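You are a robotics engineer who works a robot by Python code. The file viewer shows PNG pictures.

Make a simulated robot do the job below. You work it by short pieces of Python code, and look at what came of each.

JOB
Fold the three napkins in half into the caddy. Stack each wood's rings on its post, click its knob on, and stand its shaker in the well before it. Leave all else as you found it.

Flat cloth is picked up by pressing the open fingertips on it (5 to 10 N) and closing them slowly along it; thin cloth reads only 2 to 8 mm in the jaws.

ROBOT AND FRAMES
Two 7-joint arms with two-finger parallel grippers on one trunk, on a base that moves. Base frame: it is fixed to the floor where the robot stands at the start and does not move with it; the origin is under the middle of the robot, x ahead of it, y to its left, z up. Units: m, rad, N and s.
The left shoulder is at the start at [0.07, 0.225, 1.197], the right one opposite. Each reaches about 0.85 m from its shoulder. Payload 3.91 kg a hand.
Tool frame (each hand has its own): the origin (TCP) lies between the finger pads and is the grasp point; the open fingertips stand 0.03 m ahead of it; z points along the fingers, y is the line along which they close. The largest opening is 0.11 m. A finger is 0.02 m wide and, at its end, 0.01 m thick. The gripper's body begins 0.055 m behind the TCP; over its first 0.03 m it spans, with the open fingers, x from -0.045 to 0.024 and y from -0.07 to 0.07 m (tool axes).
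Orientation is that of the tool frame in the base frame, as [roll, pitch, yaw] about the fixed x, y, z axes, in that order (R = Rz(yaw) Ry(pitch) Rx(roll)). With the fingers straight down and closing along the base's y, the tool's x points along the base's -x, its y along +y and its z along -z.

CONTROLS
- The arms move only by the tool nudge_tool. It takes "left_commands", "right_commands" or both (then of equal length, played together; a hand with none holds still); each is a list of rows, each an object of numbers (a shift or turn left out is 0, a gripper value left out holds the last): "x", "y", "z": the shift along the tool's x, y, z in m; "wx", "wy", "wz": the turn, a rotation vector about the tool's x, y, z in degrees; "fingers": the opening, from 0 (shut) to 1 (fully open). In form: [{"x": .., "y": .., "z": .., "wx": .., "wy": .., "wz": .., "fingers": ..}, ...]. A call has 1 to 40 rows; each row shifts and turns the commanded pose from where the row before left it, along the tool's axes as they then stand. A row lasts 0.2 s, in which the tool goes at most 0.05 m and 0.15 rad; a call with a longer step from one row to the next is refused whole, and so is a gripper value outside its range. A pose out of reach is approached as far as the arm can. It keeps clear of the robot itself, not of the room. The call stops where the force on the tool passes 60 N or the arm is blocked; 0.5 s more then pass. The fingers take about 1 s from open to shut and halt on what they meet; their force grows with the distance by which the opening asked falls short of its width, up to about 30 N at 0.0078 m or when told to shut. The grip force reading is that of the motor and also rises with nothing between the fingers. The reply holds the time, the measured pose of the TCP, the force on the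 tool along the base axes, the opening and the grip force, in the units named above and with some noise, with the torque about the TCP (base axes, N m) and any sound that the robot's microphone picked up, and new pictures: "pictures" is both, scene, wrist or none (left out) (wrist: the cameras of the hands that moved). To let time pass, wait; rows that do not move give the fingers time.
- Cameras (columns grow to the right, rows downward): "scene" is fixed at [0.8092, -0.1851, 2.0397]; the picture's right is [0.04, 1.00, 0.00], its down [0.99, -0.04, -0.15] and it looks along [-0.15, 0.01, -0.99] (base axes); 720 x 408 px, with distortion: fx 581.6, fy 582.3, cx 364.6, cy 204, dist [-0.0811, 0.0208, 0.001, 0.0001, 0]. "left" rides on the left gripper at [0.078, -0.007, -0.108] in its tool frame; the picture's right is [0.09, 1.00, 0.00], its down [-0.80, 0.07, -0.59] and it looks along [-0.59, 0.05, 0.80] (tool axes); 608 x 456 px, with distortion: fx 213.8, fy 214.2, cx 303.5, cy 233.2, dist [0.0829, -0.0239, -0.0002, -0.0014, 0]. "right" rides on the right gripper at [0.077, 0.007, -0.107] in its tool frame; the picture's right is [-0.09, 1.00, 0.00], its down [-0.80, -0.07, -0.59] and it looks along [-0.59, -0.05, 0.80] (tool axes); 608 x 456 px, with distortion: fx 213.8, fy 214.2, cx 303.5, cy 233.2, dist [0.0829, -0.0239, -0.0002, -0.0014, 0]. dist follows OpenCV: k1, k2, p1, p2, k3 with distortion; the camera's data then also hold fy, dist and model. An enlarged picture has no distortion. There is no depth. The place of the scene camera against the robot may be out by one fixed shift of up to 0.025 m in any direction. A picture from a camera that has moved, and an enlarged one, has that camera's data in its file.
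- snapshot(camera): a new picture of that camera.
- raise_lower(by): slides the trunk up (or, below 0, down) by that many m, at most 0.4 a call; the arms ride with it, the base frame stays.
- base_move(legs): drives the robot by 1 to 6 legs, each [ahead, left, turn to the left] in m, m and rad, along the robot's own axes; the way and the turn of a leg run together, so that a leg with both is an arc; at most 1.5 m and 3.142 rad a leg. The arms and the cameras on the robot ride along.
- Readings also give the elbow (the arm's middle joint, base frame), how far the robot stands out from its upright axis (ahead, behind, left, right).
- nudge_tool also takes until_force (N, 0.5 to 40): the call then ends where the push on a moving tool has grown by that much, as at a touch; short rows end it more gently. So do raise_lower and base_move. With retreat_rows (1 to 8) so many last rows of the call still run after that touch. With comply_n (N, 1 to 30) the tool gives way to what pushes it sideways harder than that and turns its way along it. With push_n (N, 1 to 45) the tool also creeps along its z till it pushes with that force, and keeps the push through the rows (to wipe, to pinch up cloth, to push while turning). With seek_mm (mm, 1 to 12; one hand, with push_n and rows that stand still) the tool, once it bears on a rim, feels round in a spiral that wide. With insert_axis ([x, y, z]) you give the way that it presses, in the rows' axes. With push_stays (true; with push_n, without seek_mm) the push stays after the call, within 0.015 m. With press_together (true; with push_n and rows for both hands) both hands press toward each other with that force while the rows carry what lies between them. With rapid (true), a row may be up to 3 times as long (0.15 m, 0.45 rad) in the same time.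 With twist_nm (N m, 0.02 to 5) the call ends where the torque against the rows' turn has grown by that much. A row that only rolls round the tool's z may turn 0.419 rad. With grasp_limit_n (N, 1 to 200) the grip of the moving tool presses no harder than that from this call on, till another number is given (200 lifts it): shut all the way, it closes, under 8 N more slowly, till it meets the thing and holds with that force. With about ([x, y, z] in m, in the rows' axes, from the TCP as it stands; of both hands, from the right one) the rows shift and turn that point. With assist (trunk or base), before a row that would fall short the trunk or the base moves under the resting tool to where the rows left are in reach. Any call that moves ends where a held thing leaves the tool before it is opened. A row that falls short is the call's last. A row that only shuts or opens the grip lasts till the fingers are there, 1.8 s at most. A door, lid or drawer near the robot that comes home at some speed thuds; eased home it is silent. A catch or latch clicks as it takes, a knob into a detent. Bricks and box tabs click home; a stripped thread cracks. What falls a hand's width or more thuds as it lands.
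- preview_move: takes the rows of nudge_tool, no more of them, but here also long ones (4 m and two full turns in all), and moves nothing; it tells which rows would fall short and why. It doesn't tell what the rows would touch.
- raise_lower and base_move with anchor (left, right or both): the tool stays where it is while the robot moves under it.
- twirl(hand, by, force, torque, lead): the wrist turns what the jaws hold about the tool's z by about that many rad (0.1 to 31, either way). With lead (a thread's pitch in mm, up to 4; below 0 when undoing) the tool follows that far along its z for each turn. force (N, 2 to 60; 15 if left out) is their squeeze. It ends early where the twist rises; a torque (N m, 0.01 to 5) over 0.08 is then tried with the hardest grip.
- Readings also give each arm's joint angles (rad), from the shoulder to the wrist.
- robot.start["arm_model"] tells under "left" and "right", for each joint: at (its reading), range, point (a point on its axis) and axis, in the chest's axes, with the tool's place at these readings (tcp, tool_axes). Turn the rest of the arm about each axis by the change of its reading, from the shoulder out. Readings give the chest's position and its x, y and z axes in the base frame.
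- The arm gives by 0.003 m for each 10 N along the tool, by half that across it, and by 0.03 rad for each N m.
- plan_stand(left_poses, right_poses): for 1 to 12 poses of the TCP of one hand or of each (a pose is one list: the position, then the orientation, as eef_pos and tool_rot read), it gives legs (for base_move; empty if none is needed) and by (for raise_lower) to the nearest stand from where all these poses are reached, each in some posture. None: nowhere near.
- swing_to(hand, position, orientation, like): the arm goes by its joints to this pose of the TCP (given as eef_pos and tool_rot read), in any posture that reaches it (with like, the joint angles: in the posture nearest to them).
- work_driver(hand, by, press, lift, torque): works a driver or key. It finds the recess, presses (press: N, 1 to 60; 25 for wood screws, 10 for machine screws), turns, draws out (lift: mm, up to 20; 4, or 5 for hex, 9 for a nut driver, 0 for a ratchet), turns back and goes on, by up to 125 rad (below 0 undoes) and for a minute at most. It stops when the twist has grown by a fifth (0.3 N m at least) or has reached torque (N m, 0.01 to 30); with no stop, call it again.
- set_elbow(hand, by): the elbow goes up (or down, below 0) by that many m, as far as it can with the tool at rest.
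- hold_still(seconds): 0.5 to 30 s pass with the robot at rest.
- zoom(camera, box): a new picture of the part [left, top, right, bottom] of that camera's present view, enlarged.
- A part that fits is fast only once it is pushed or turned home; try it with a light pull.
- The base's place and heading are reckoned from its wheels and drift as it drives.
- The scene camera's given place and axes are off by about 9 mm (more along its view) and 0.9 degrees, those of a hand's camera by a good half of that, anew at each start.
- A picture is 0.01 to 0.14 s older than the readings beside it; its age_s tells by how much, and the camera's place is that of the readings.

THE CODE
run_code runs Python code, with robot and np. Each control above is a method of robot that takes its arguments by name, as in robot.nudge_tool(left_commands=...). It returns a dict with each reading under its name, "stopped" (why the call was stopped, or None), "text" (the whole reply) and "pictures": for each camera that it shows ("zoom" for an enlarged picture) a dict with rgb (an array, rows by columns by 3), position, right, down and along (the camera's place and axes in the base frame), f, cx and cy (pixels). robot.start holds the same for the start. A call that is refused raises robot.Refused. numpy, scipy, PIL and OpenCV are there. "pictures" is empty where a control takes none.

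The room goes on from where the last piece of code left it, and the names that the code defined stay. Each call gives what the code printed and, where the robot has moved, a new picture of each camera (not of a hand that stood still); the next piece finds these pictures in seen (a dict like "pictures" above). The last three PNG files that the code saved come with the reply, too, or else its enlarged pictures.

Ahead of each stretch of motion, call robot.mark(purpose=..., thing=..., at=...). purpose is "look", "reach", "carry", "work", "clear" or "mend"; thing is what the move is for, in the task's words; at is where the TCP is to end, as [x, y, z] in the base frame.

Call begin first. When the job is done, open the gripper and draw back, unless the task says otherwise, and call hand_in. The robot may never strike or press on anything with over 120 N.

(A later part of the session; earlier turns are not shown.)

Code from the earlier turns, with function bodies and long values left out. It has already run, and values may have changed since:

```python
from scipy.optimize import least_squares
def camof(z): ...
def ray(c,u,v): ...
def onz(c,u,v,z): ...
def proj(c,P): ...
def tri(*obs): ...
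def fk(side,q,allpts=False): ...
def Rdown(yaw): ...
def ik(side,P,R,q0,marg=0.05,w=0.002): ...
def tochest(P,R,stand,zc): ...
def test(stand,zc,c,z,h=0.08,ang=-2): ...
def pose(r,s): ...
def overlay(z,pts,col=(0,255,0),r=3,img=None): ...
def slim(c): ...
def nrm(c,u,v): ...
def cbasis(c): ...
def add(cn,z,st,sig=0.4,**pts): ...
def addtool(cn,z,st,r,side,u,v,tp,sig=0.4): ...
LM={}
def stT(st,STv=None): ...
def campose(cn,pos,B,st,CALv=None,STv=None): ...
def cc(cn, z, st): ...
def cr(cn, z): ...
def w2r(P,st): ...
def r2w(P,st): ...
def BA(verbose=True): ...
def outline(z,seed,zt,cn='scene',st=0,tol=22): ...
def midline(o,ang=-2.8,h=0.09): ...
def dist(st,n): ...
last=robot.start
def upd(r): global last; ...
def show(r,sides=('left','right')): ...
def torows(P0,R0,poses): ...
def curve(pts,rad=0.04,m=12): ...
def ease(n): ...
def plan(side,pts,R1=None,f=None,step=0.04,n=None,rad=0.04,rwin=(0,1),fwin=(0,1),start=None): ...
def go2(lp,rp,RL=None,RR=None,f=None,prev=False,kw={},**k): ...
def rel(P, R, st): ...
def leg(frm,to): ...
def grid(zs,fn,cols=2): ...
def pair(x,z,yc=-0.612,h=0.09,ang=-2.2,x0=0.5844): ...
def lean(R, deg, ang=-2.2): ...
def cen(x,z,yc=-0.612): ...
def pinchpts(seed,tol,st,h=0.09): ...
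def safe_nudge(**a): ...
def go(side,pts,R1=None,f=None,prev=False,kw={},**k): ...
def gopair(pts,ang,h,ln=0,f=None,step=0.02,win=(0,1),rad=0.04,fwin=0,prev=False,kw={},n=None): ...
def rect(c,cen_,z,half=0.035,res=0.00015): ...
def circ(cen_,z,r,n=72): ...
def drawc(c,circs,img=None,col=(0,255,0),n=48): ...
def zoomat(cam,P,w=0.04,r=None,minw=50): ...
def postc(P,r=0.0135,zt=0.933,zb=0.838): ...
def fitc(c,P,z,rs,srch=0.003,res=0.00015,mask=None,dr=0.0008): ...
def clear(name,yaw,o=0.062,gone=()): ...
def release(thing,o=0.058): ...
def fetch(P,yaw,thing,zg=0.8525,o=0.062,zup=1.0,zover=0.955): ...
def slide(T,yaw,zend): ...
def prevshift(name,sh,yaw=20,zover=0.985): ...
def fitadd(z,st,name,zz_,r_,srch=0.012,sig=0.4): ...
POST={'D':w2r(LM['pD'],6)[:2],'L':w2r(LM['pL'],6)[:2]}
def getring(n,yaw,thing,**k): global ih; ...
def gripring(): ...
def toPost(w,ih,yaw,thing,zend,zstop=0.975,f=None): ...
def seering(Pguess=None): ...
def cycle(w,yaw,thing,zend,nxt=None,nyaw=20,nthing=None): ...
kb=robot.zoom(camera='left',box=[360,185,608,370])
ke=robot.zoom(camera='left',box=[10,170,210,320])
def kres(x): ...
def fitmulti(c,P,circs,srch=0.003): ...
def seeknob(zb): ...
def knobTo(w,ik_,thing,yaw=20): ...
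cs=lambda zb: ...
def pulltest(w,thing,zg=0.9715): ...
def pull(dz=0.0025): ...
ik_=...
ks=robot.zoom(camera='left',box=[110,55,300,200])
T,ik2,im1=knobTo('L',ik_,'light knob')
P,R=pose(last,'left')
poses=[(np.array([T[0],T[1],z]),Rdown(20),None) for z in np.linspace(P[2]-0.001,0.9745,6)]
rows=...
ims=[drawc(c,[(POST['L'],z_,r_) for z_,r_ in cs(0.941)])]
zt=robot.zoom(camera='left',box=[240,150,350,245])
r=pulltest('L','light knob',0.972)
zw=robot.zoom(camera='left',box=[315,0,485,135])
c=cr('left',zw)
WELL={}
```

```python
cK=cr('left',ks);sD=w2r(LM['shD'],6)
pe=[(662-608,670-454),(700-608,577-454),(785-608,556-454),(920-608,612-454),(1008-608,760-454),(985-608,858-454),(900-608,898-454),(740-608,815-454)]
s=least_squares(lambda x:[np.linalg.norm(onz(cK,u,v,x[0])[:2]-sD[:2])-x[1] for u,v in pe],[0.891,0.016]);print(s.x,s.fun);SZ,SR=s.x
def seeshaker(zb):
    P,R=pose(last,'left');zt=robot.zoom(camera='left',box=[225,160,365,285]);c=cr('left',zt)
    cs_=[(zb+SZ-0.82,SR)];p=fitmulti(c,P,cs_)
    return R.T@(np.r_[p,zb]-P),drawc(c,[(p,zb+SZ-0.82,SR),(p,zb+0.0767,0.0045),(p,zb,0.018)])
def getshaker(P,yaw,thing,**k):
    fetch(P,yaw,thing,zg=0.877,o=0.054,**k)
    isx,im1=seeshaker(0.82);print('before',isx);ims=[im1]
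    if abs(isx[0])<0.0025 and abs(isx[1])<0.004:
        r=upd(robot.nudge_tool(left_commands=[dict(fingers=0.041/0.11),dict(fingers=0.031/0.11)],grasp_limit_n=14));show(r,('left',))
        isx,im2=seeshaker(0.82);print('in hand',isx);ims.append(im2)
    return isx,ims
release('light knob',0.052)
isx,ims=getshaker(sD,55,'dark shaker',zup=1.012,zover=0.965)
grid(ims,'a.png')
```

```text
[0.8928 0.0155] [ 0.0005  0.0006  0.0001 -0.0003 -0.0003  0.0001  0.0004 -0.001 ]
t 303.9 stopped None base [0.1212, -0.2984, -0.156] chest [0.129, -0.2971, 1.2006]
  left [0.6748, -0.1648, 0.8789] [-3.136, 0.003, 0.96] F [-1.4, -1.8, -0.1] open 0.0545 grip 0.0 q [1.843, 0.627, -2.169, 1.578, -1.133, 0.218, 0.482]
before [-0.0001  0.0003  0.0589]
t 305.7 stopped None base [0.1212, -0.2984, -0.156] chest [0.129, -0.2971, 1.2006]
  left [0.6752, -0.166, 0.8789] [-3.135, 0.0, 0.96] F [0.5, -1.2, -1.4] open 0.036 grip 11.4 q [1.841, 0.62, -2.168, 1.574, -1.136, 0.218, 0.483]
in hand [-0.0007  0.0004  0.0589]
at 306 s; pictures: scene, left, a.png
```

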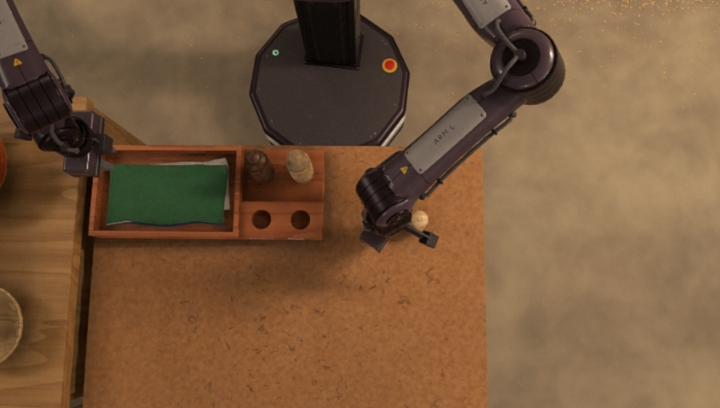

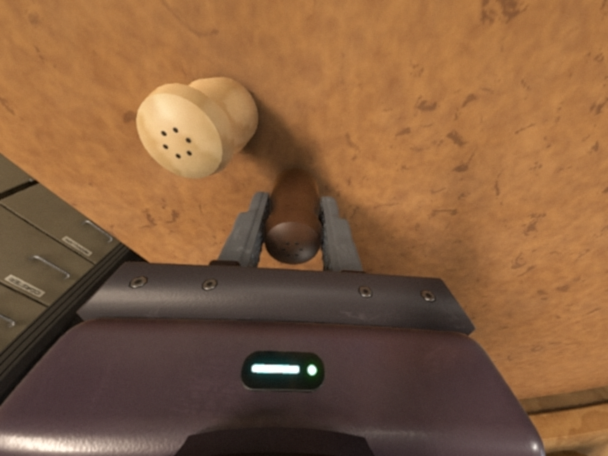

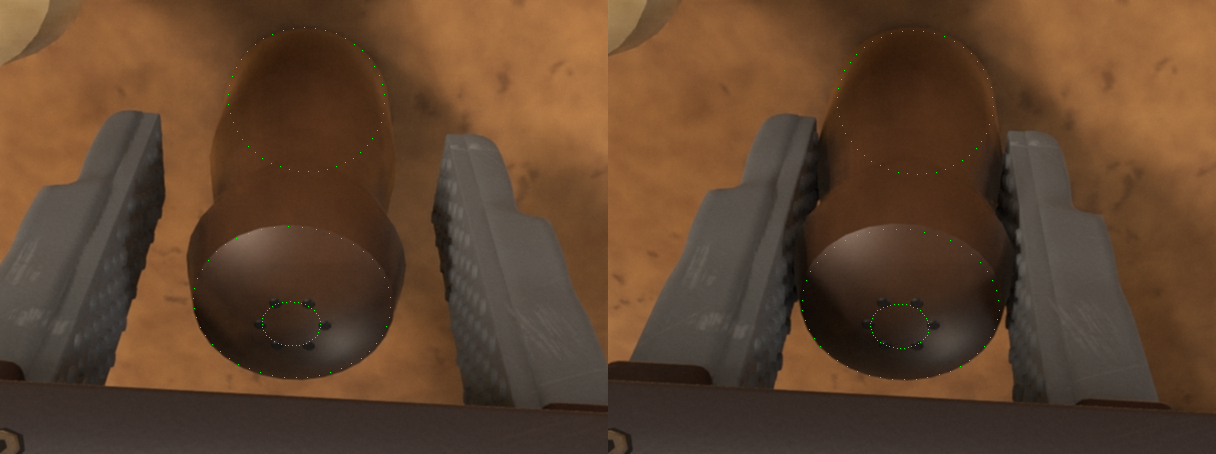

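```python
sLc=onz(cr('left',seen['left']),176.3,143,0.8967);print('light shaker',sLc)
def toWell(w,isx,thing,yaw=20):
    Ry=Rdown(yaw);T=WELL[w]-(Ry@[isx[0],isx[1],0])[:2];P0,_=pose(last,'left');zs=0.84+isx[2]
    robot.mark(purpose='carry',thing=thing,at=[float(T[0]),float(T[1]),float(zs)])
    pts=[[P0[0],P0[1],0.95],[T[0],T[1],0.95],[T[0],T[1],zs+0.027]]
    rows=plan('left',pts,Ry,step=0.03,rad=[0.03,0.016],rwin=(0.2,0.8))+[dict(z=0.004),dict(z=0.002)]
    r=safe_nudge(left_commands=rows);show(r,('left',))
    is2,im=seeshaker(last['left_eef_pos'][2]-isx[2]);print('in hand now',is2)
    zt=robot.zoom(camera='left',box=[250,140,345,212]);c=cr('left',zt)
    im2=drawc(c,[(WELL[w],0.8557,0.0202)]);ims=[im,im2]
    grid(ims,'a.png');assert np.linalg.norm((is2-isx)[:2])<0.0015
    P,R=pose(last,'left')
    poses=[(np.array([T[0],T[1],z]),Ry,None) for z in np.linspace(P[2]-0.001,zs-0.001,8)]
    r=safe_nudge(left_commands=torows(P,R,poses),until_force=6);show(r,('left',));print('seat expected at',zs)
    ims.append(robot.zoom(camera='left',box=[225,150,365,275]));grid(ims,'a.png')
    return r,zs
r,zs=toWell('D',isx*[0.6,1,1],'dark shaker')
```

```text
light shaker [ 0.6656 -0.0964  0.8967]
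t 309.2 stopped None base [0.1212, -0.2984, -0.156] chest [0.129, -0.2985, 1.2004]
  left [0.6493, -0.4153, 0.9201] [3.135, -0.003, 0.349] F [-1.1, -2.8, 1.3] open 0.036 grip 11.5 q [1.836, -0.054, -2.066, 1.189, -1.176, 0.422, 0.201]
in hand now [-0.0004  0.0002  0.0589]
t 311.7 stopped None base [0.1212, -0.2984, -0.156] chest [0.1289, -0.2987, 1.2004]
  left [0.6495, -0.4154, 0.8986] [-3.136, 0.0, 0.349] F [-1.9, -1.3, -0.6] open 0.036 grip 11.3 q [1.792, -0.077, -2.091, 1.148, -1.162, 0.414, 0.19]
seat expected at 0.8988986116650114
at 312 s; pictures: scene, left, a.png
```

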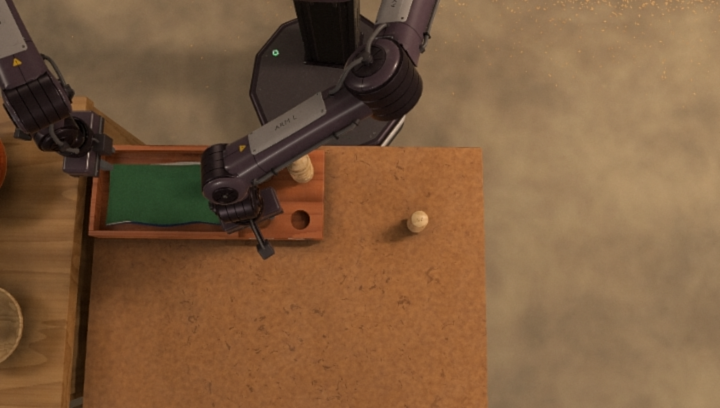

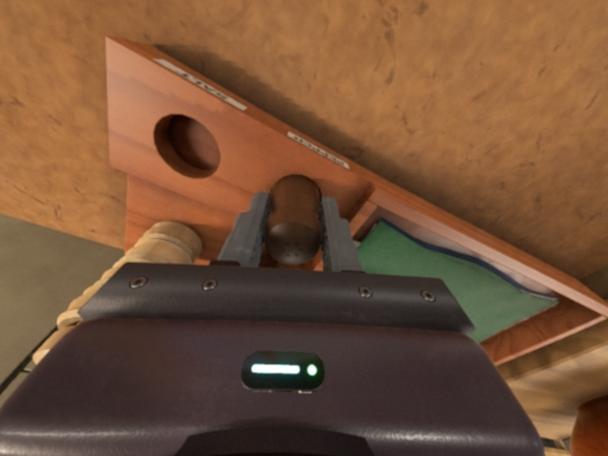

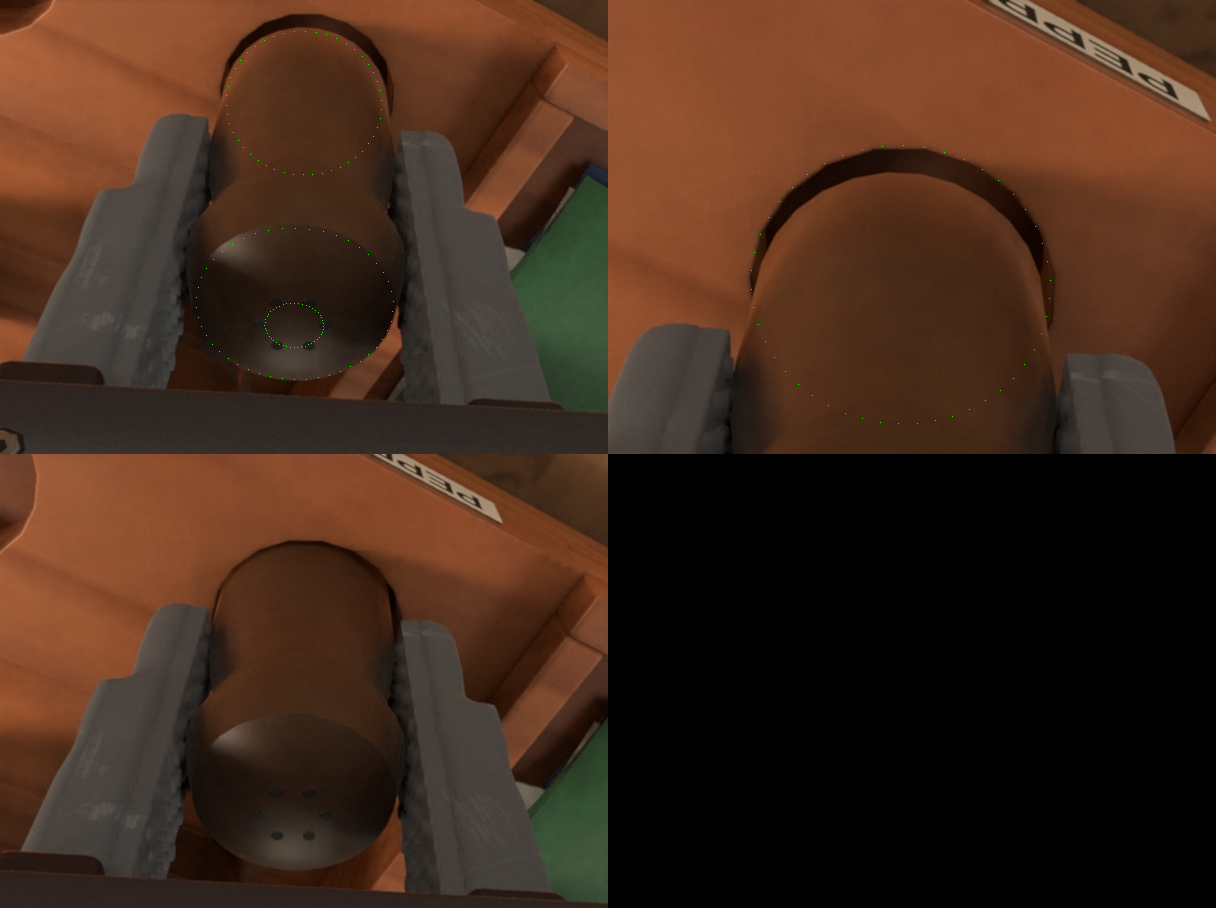

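```python
release('dark shaker',0.047)
i0=robot.zoom(camera='left',box=[225,150,365,275])
zt=robot.zoom(camera='left',box=[130,95,245,195]);Pw,rr=fitc(cr('left',zt),np.r_[WELL['L'],0],0.8557,[0.0202],srch=0.003);print(Pw,WELL['L'])
WELL['L']=(WELL['L']+Pw[:2])/2
isx,ims=getshaker([0.666,-0.0967],20,'light shaker',zup=0.958,zover=0.936)
grid([i0]+ims,'b.png')
assert len(ims)==2 and 0.034<last['left_opening']<0.038
r,zs=toWell('L',isx,'light shaker')
```

```text
[ 0.6525 -0.3369  0.8557] [ 0.6529 -0.3363]
t 317.0 stopped None base [0.1212, -0.2984, -0.156] chest [0.1289, -0.2967, 1.2]
  left [0.6672, -0.0956, 0.877] [3.14, 0.002, 0.347] F [-0.9, -1.3, 0.0] open 0.054 grip 0.0 q [1.876, 0.819, -2.204, 1.644, -1.145, 0.176, -0.267]
before [-0.0008  0.0002  0.057 ]
t 318.9 stopped None base [0.1212, -0.2984, -0.156] chest [0.1289, -0.2967, 1.2]
  left [0.6672, -0.096, 0.8767] [3.142, 0.002, 0.346] F [-1.4, -2.3, -0.7] open 0.0355 grip 11.3 q [1.874, 0.817, -2.203, 1.644, -1.147, 0.175, -0.267]
in hand [-0.0009  0.0005  0.0567]
t 322.1 stopped None base [0.1212, -0.2984, -0.156] chest [0.129, -0.2982, 1.1991]
  left [0.6531, -0.3363, 0.9182] [3.135, -0.003, 0.347] F [-0.4, -1.4, 0.4] open 0.0355 grip 12.5 q [1.855, 0.204, -2.049, 1.428, -1.183, 0.326, 0.157]
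in hand now [-0.0017  0.0003  0.0567]
t 324.0 stopped None base [0.1212, -0.2984, -0.156] chest [0.1289, -0.2981, 1.1992]
  left [0.6532, -0.336, 0.8963] [-3.136, 0.002, 0.356] F [-2.8, 0.0, 2.5] open 0.0355 grip 11.4 q [1.812, 0.185, -2.068, 1.393, -1.168, 0.311, 0.155]
seat expected at 0.896701733645941
at 324 s; pictures: scene, left, b.png, a.png
```

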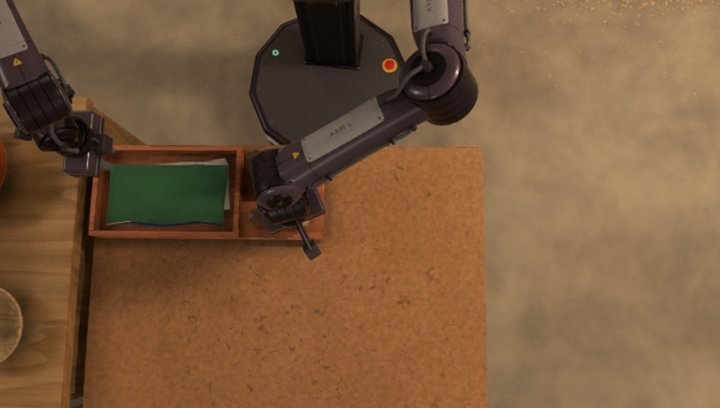

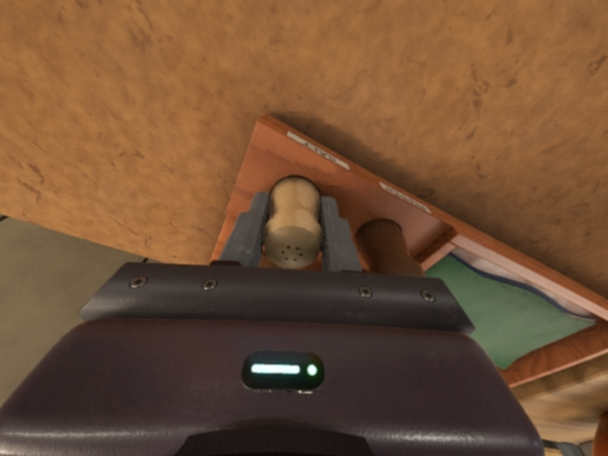

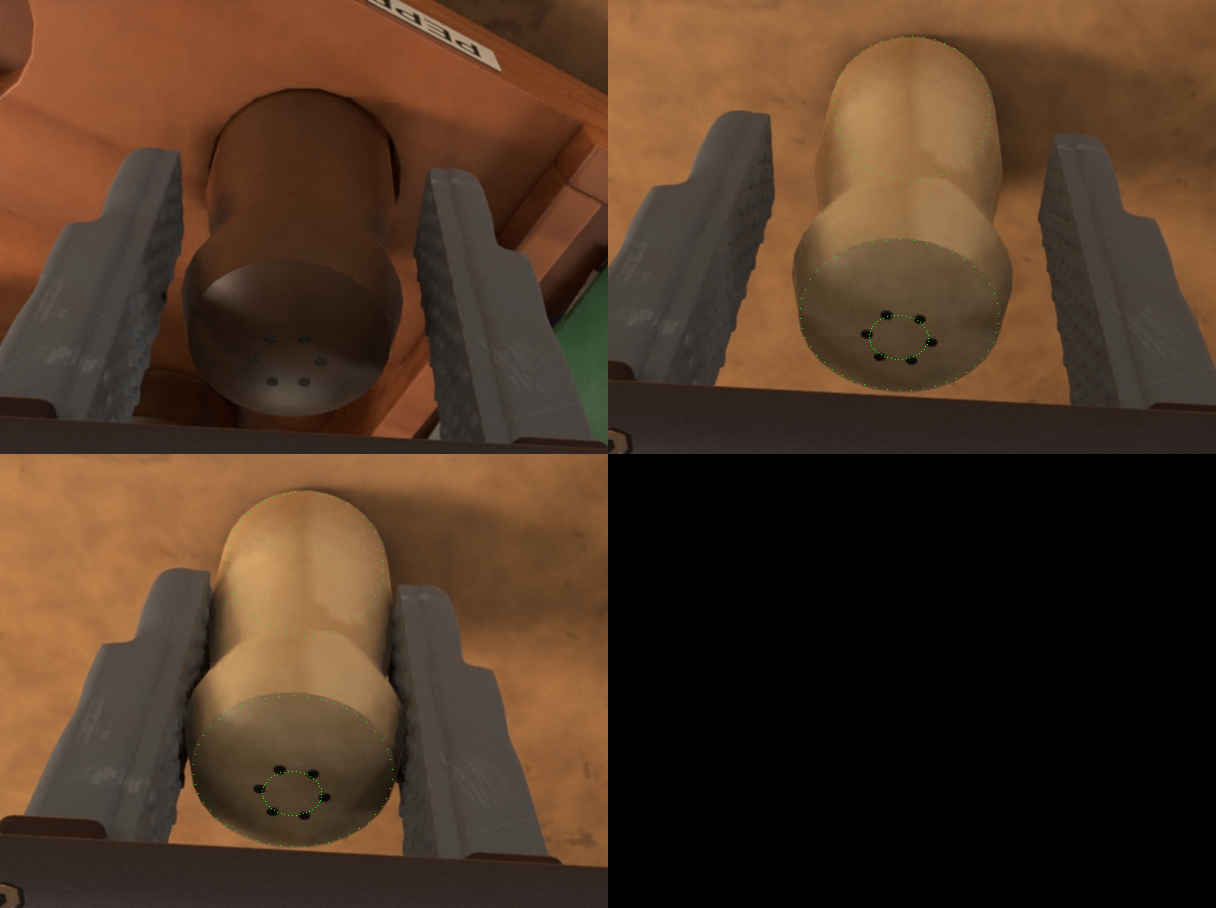

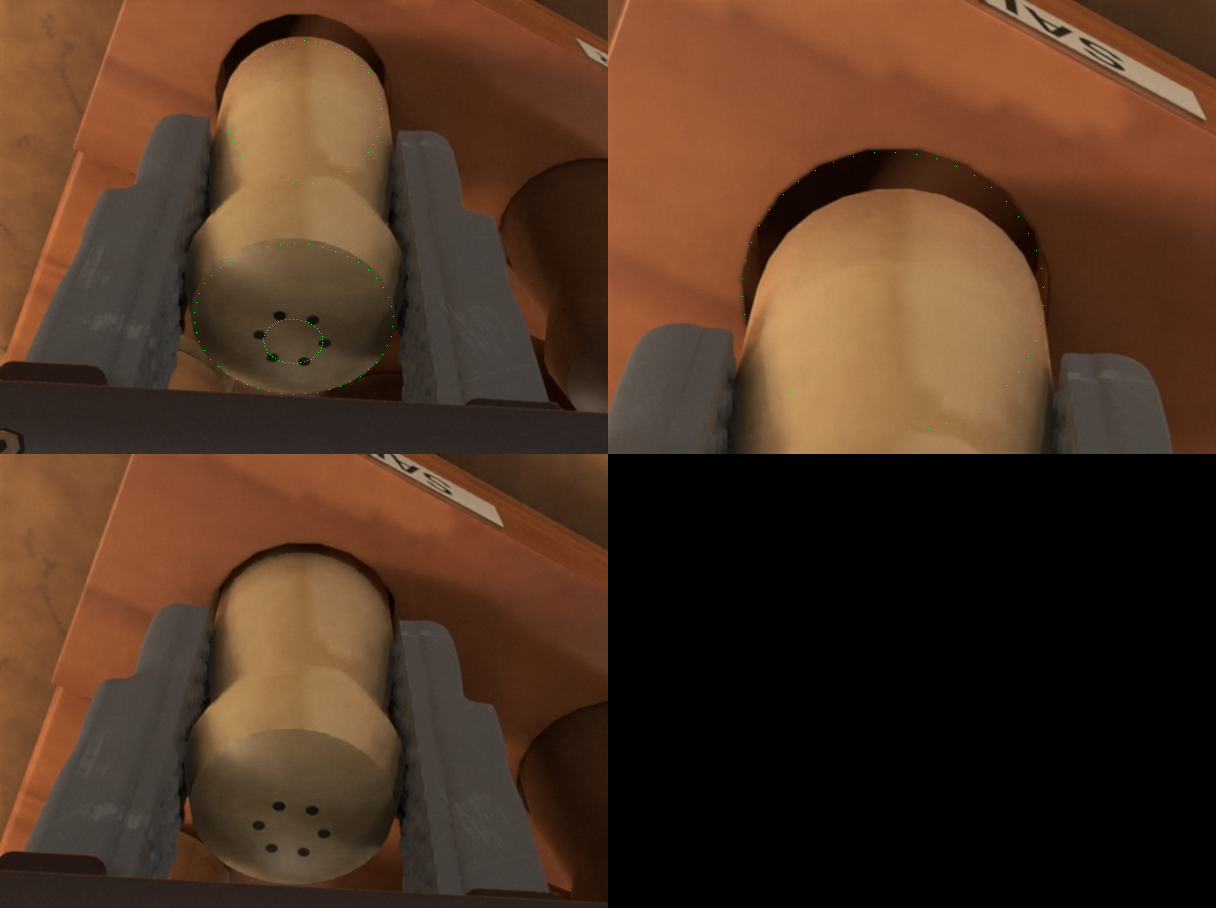

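```python
release('light shaker',0.047)
PL,_=pose(last,'left');PR,_=pose(last,'right')
lp=[[PL[0],PL[1],0.985],[0.63,-0.24,1.03],[0.58,-0.10,1.03]];rp=[[0.50,-0.69,1.02],[0.41,-0.66,1.03]]
robot.mark(purpose='clear',thing='caddy',at=lp[-1])
n=13
L=plan('left',lp,None,0.11,n=n,rad=[0.03,0.04],fwin=(0.3,1));Rr=plan('right',rp,None,0.11,n=n,fwin=(0.3,1))
r=safe_nudge(left_commands=L,right_commands=Rr);show(r)
robot.zoom(camera='scene',box=[75,130,345,260]);robot.zoom(camera='scene',box=[225,140,340,245]);robot.zoom(camera='left',box=[400,90,608,290])
```

```text
Traceback (most recent call last):
  File "code89", line 8, in <module>
    r=safe_nudge(left_commands=L,right_commands=Rr);show(r)
  File "code34", line 5, in safe_nudge
    if 'every row is in reach' not in t: raise RuntimeError(t)
                                         ^^^^^^^^^^^^^^^^^^^^^
RuntimeError: right hand would fall short: row 11, 12 (row 11: joint 3, 5 at its end (1 is at the shoulder); short by 0.006 m and 0.0 rad; another posture of the arm reaches the last pose; with assist the robot looks for a place from which the rows are in reach)
at 325 s; pictures: scene, left
```

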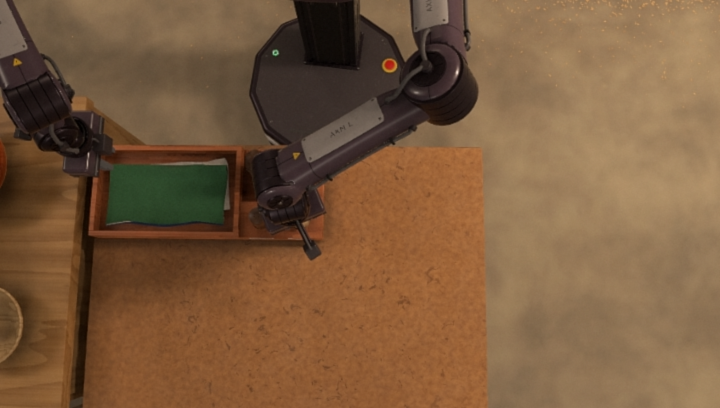

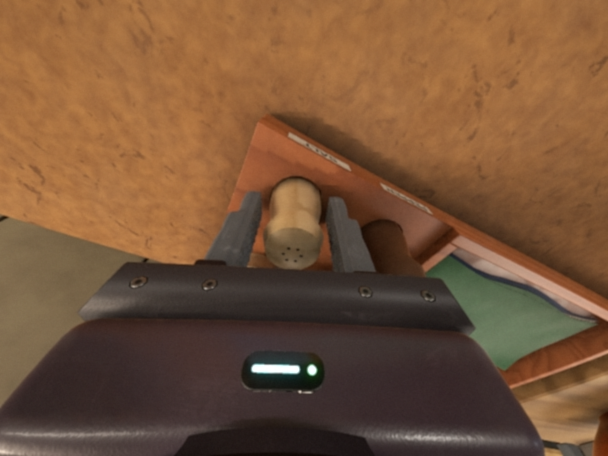

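```python
robot.mark(purpose='clear',thing='caddy',at=lp[-1])
L=plan('left',lp,None,0.11,n=n,rad=[0.03,0.04],fwin=(0.3,1))
for tgt in ([0.42,-0.62,1.01],[0.43,-0.60,1.0],[0.45,-0.62,0.99]):
    Rr=plan('right',[tgt],None,0.11,n=n,fwin=(0.3,1))
    t=robot.preview_move(left_commands=L,right_commands=Rr)['text'];print(tgt,t[:100])
    if 'every row is in reach' in t: break
r=safe_nudge(left_commands=L,right_commands=Rr);show(r)
robot.zoom(camera='scene',box=[75,130,345,260]);robot.zoom(camera='scene',box=[225,140,340,245]);robot.zoom(camera='left',box=[400,130,608,300])
```

```text
[0.42, -0.62, 1.01] every row is in reach
t 328.5 stopped None base [0.1212, -0.2984, -0.156] chest [0.1276, -0.2965, 1.2004]
  left [0.5795, -0.0986, 1.0288] [-3.14, -0.002, 0.356] F [-0.6, -4.3, -0.4] open 0.1095 grip 0.1 q [2.389, 0.969, -2.239, 2.068, -1.403, 0.393, -0.075]
  right [0.4195, -0.6199, 1.0105] [-3.136, 0.0, -1.62] F [0.6, 0.2, 0.3] open 0.1098 grip 0.0 q [2.47, 1.196, -2.253, 2.361, -1.478, 0.321, 0.965]
at 329 s; pictures: scene, right, left, 461_zoom.png, 462_zoom.png, 463_zoom.png
```

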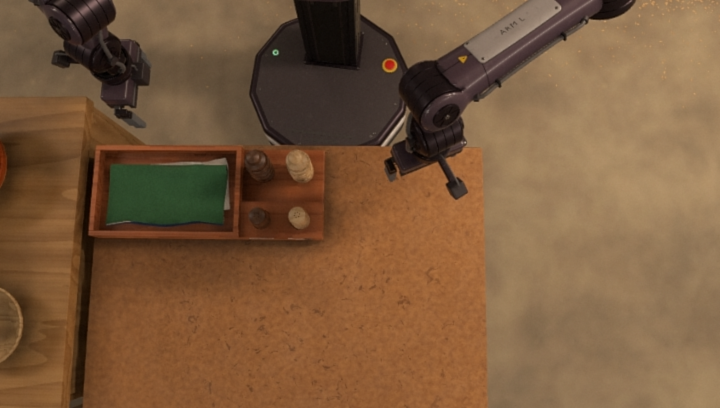

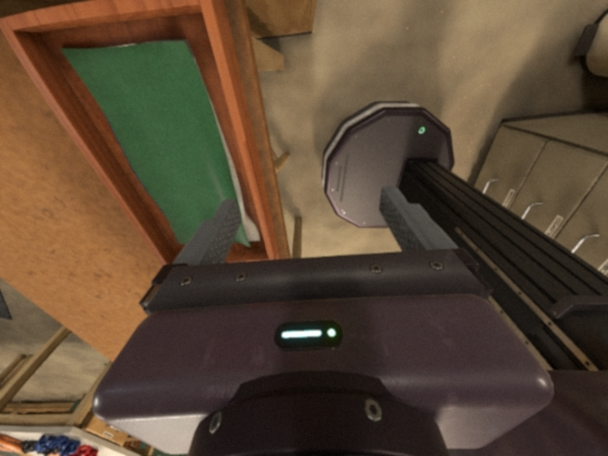

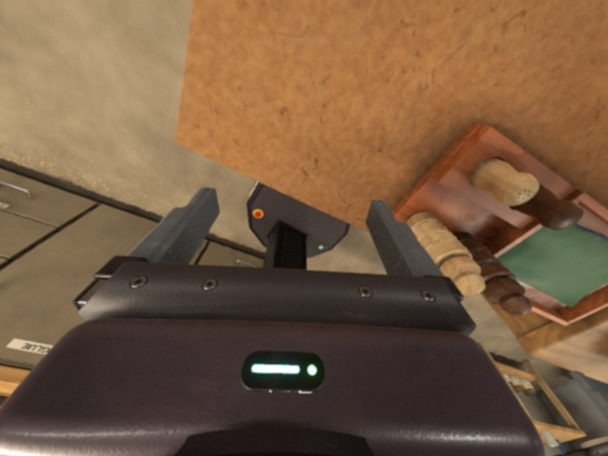

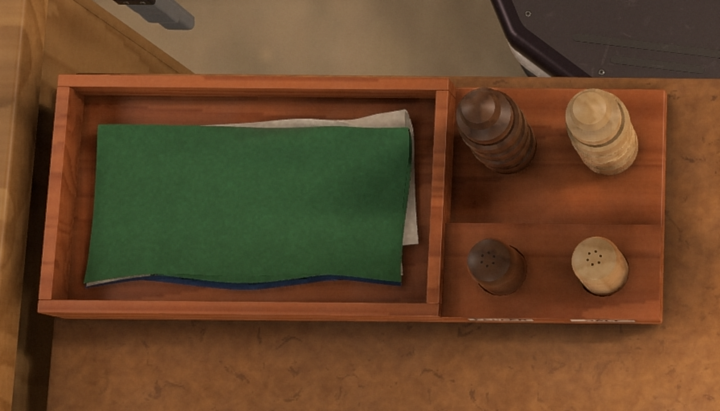

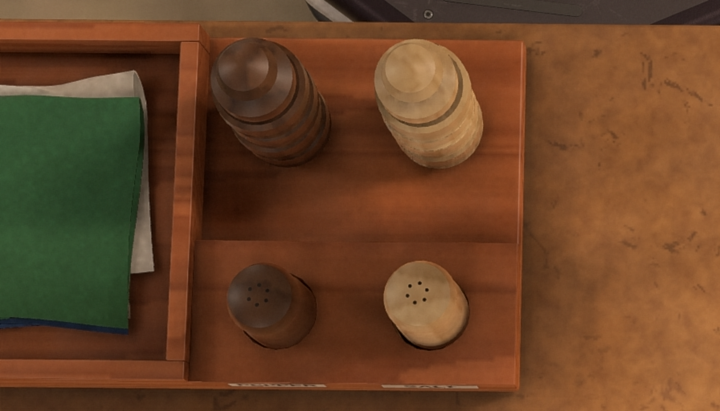

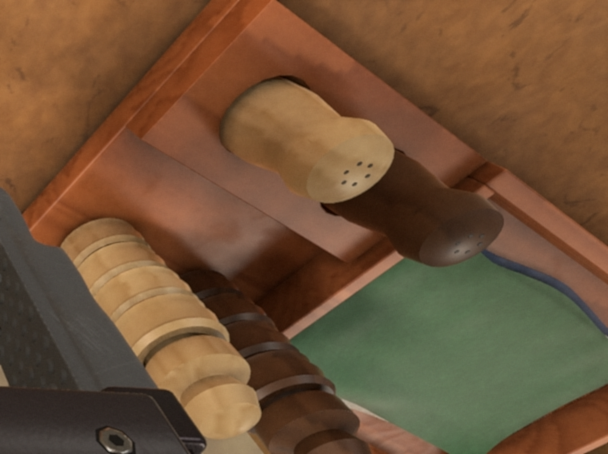

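Request:
hand_in()

```text
Handed in.
```

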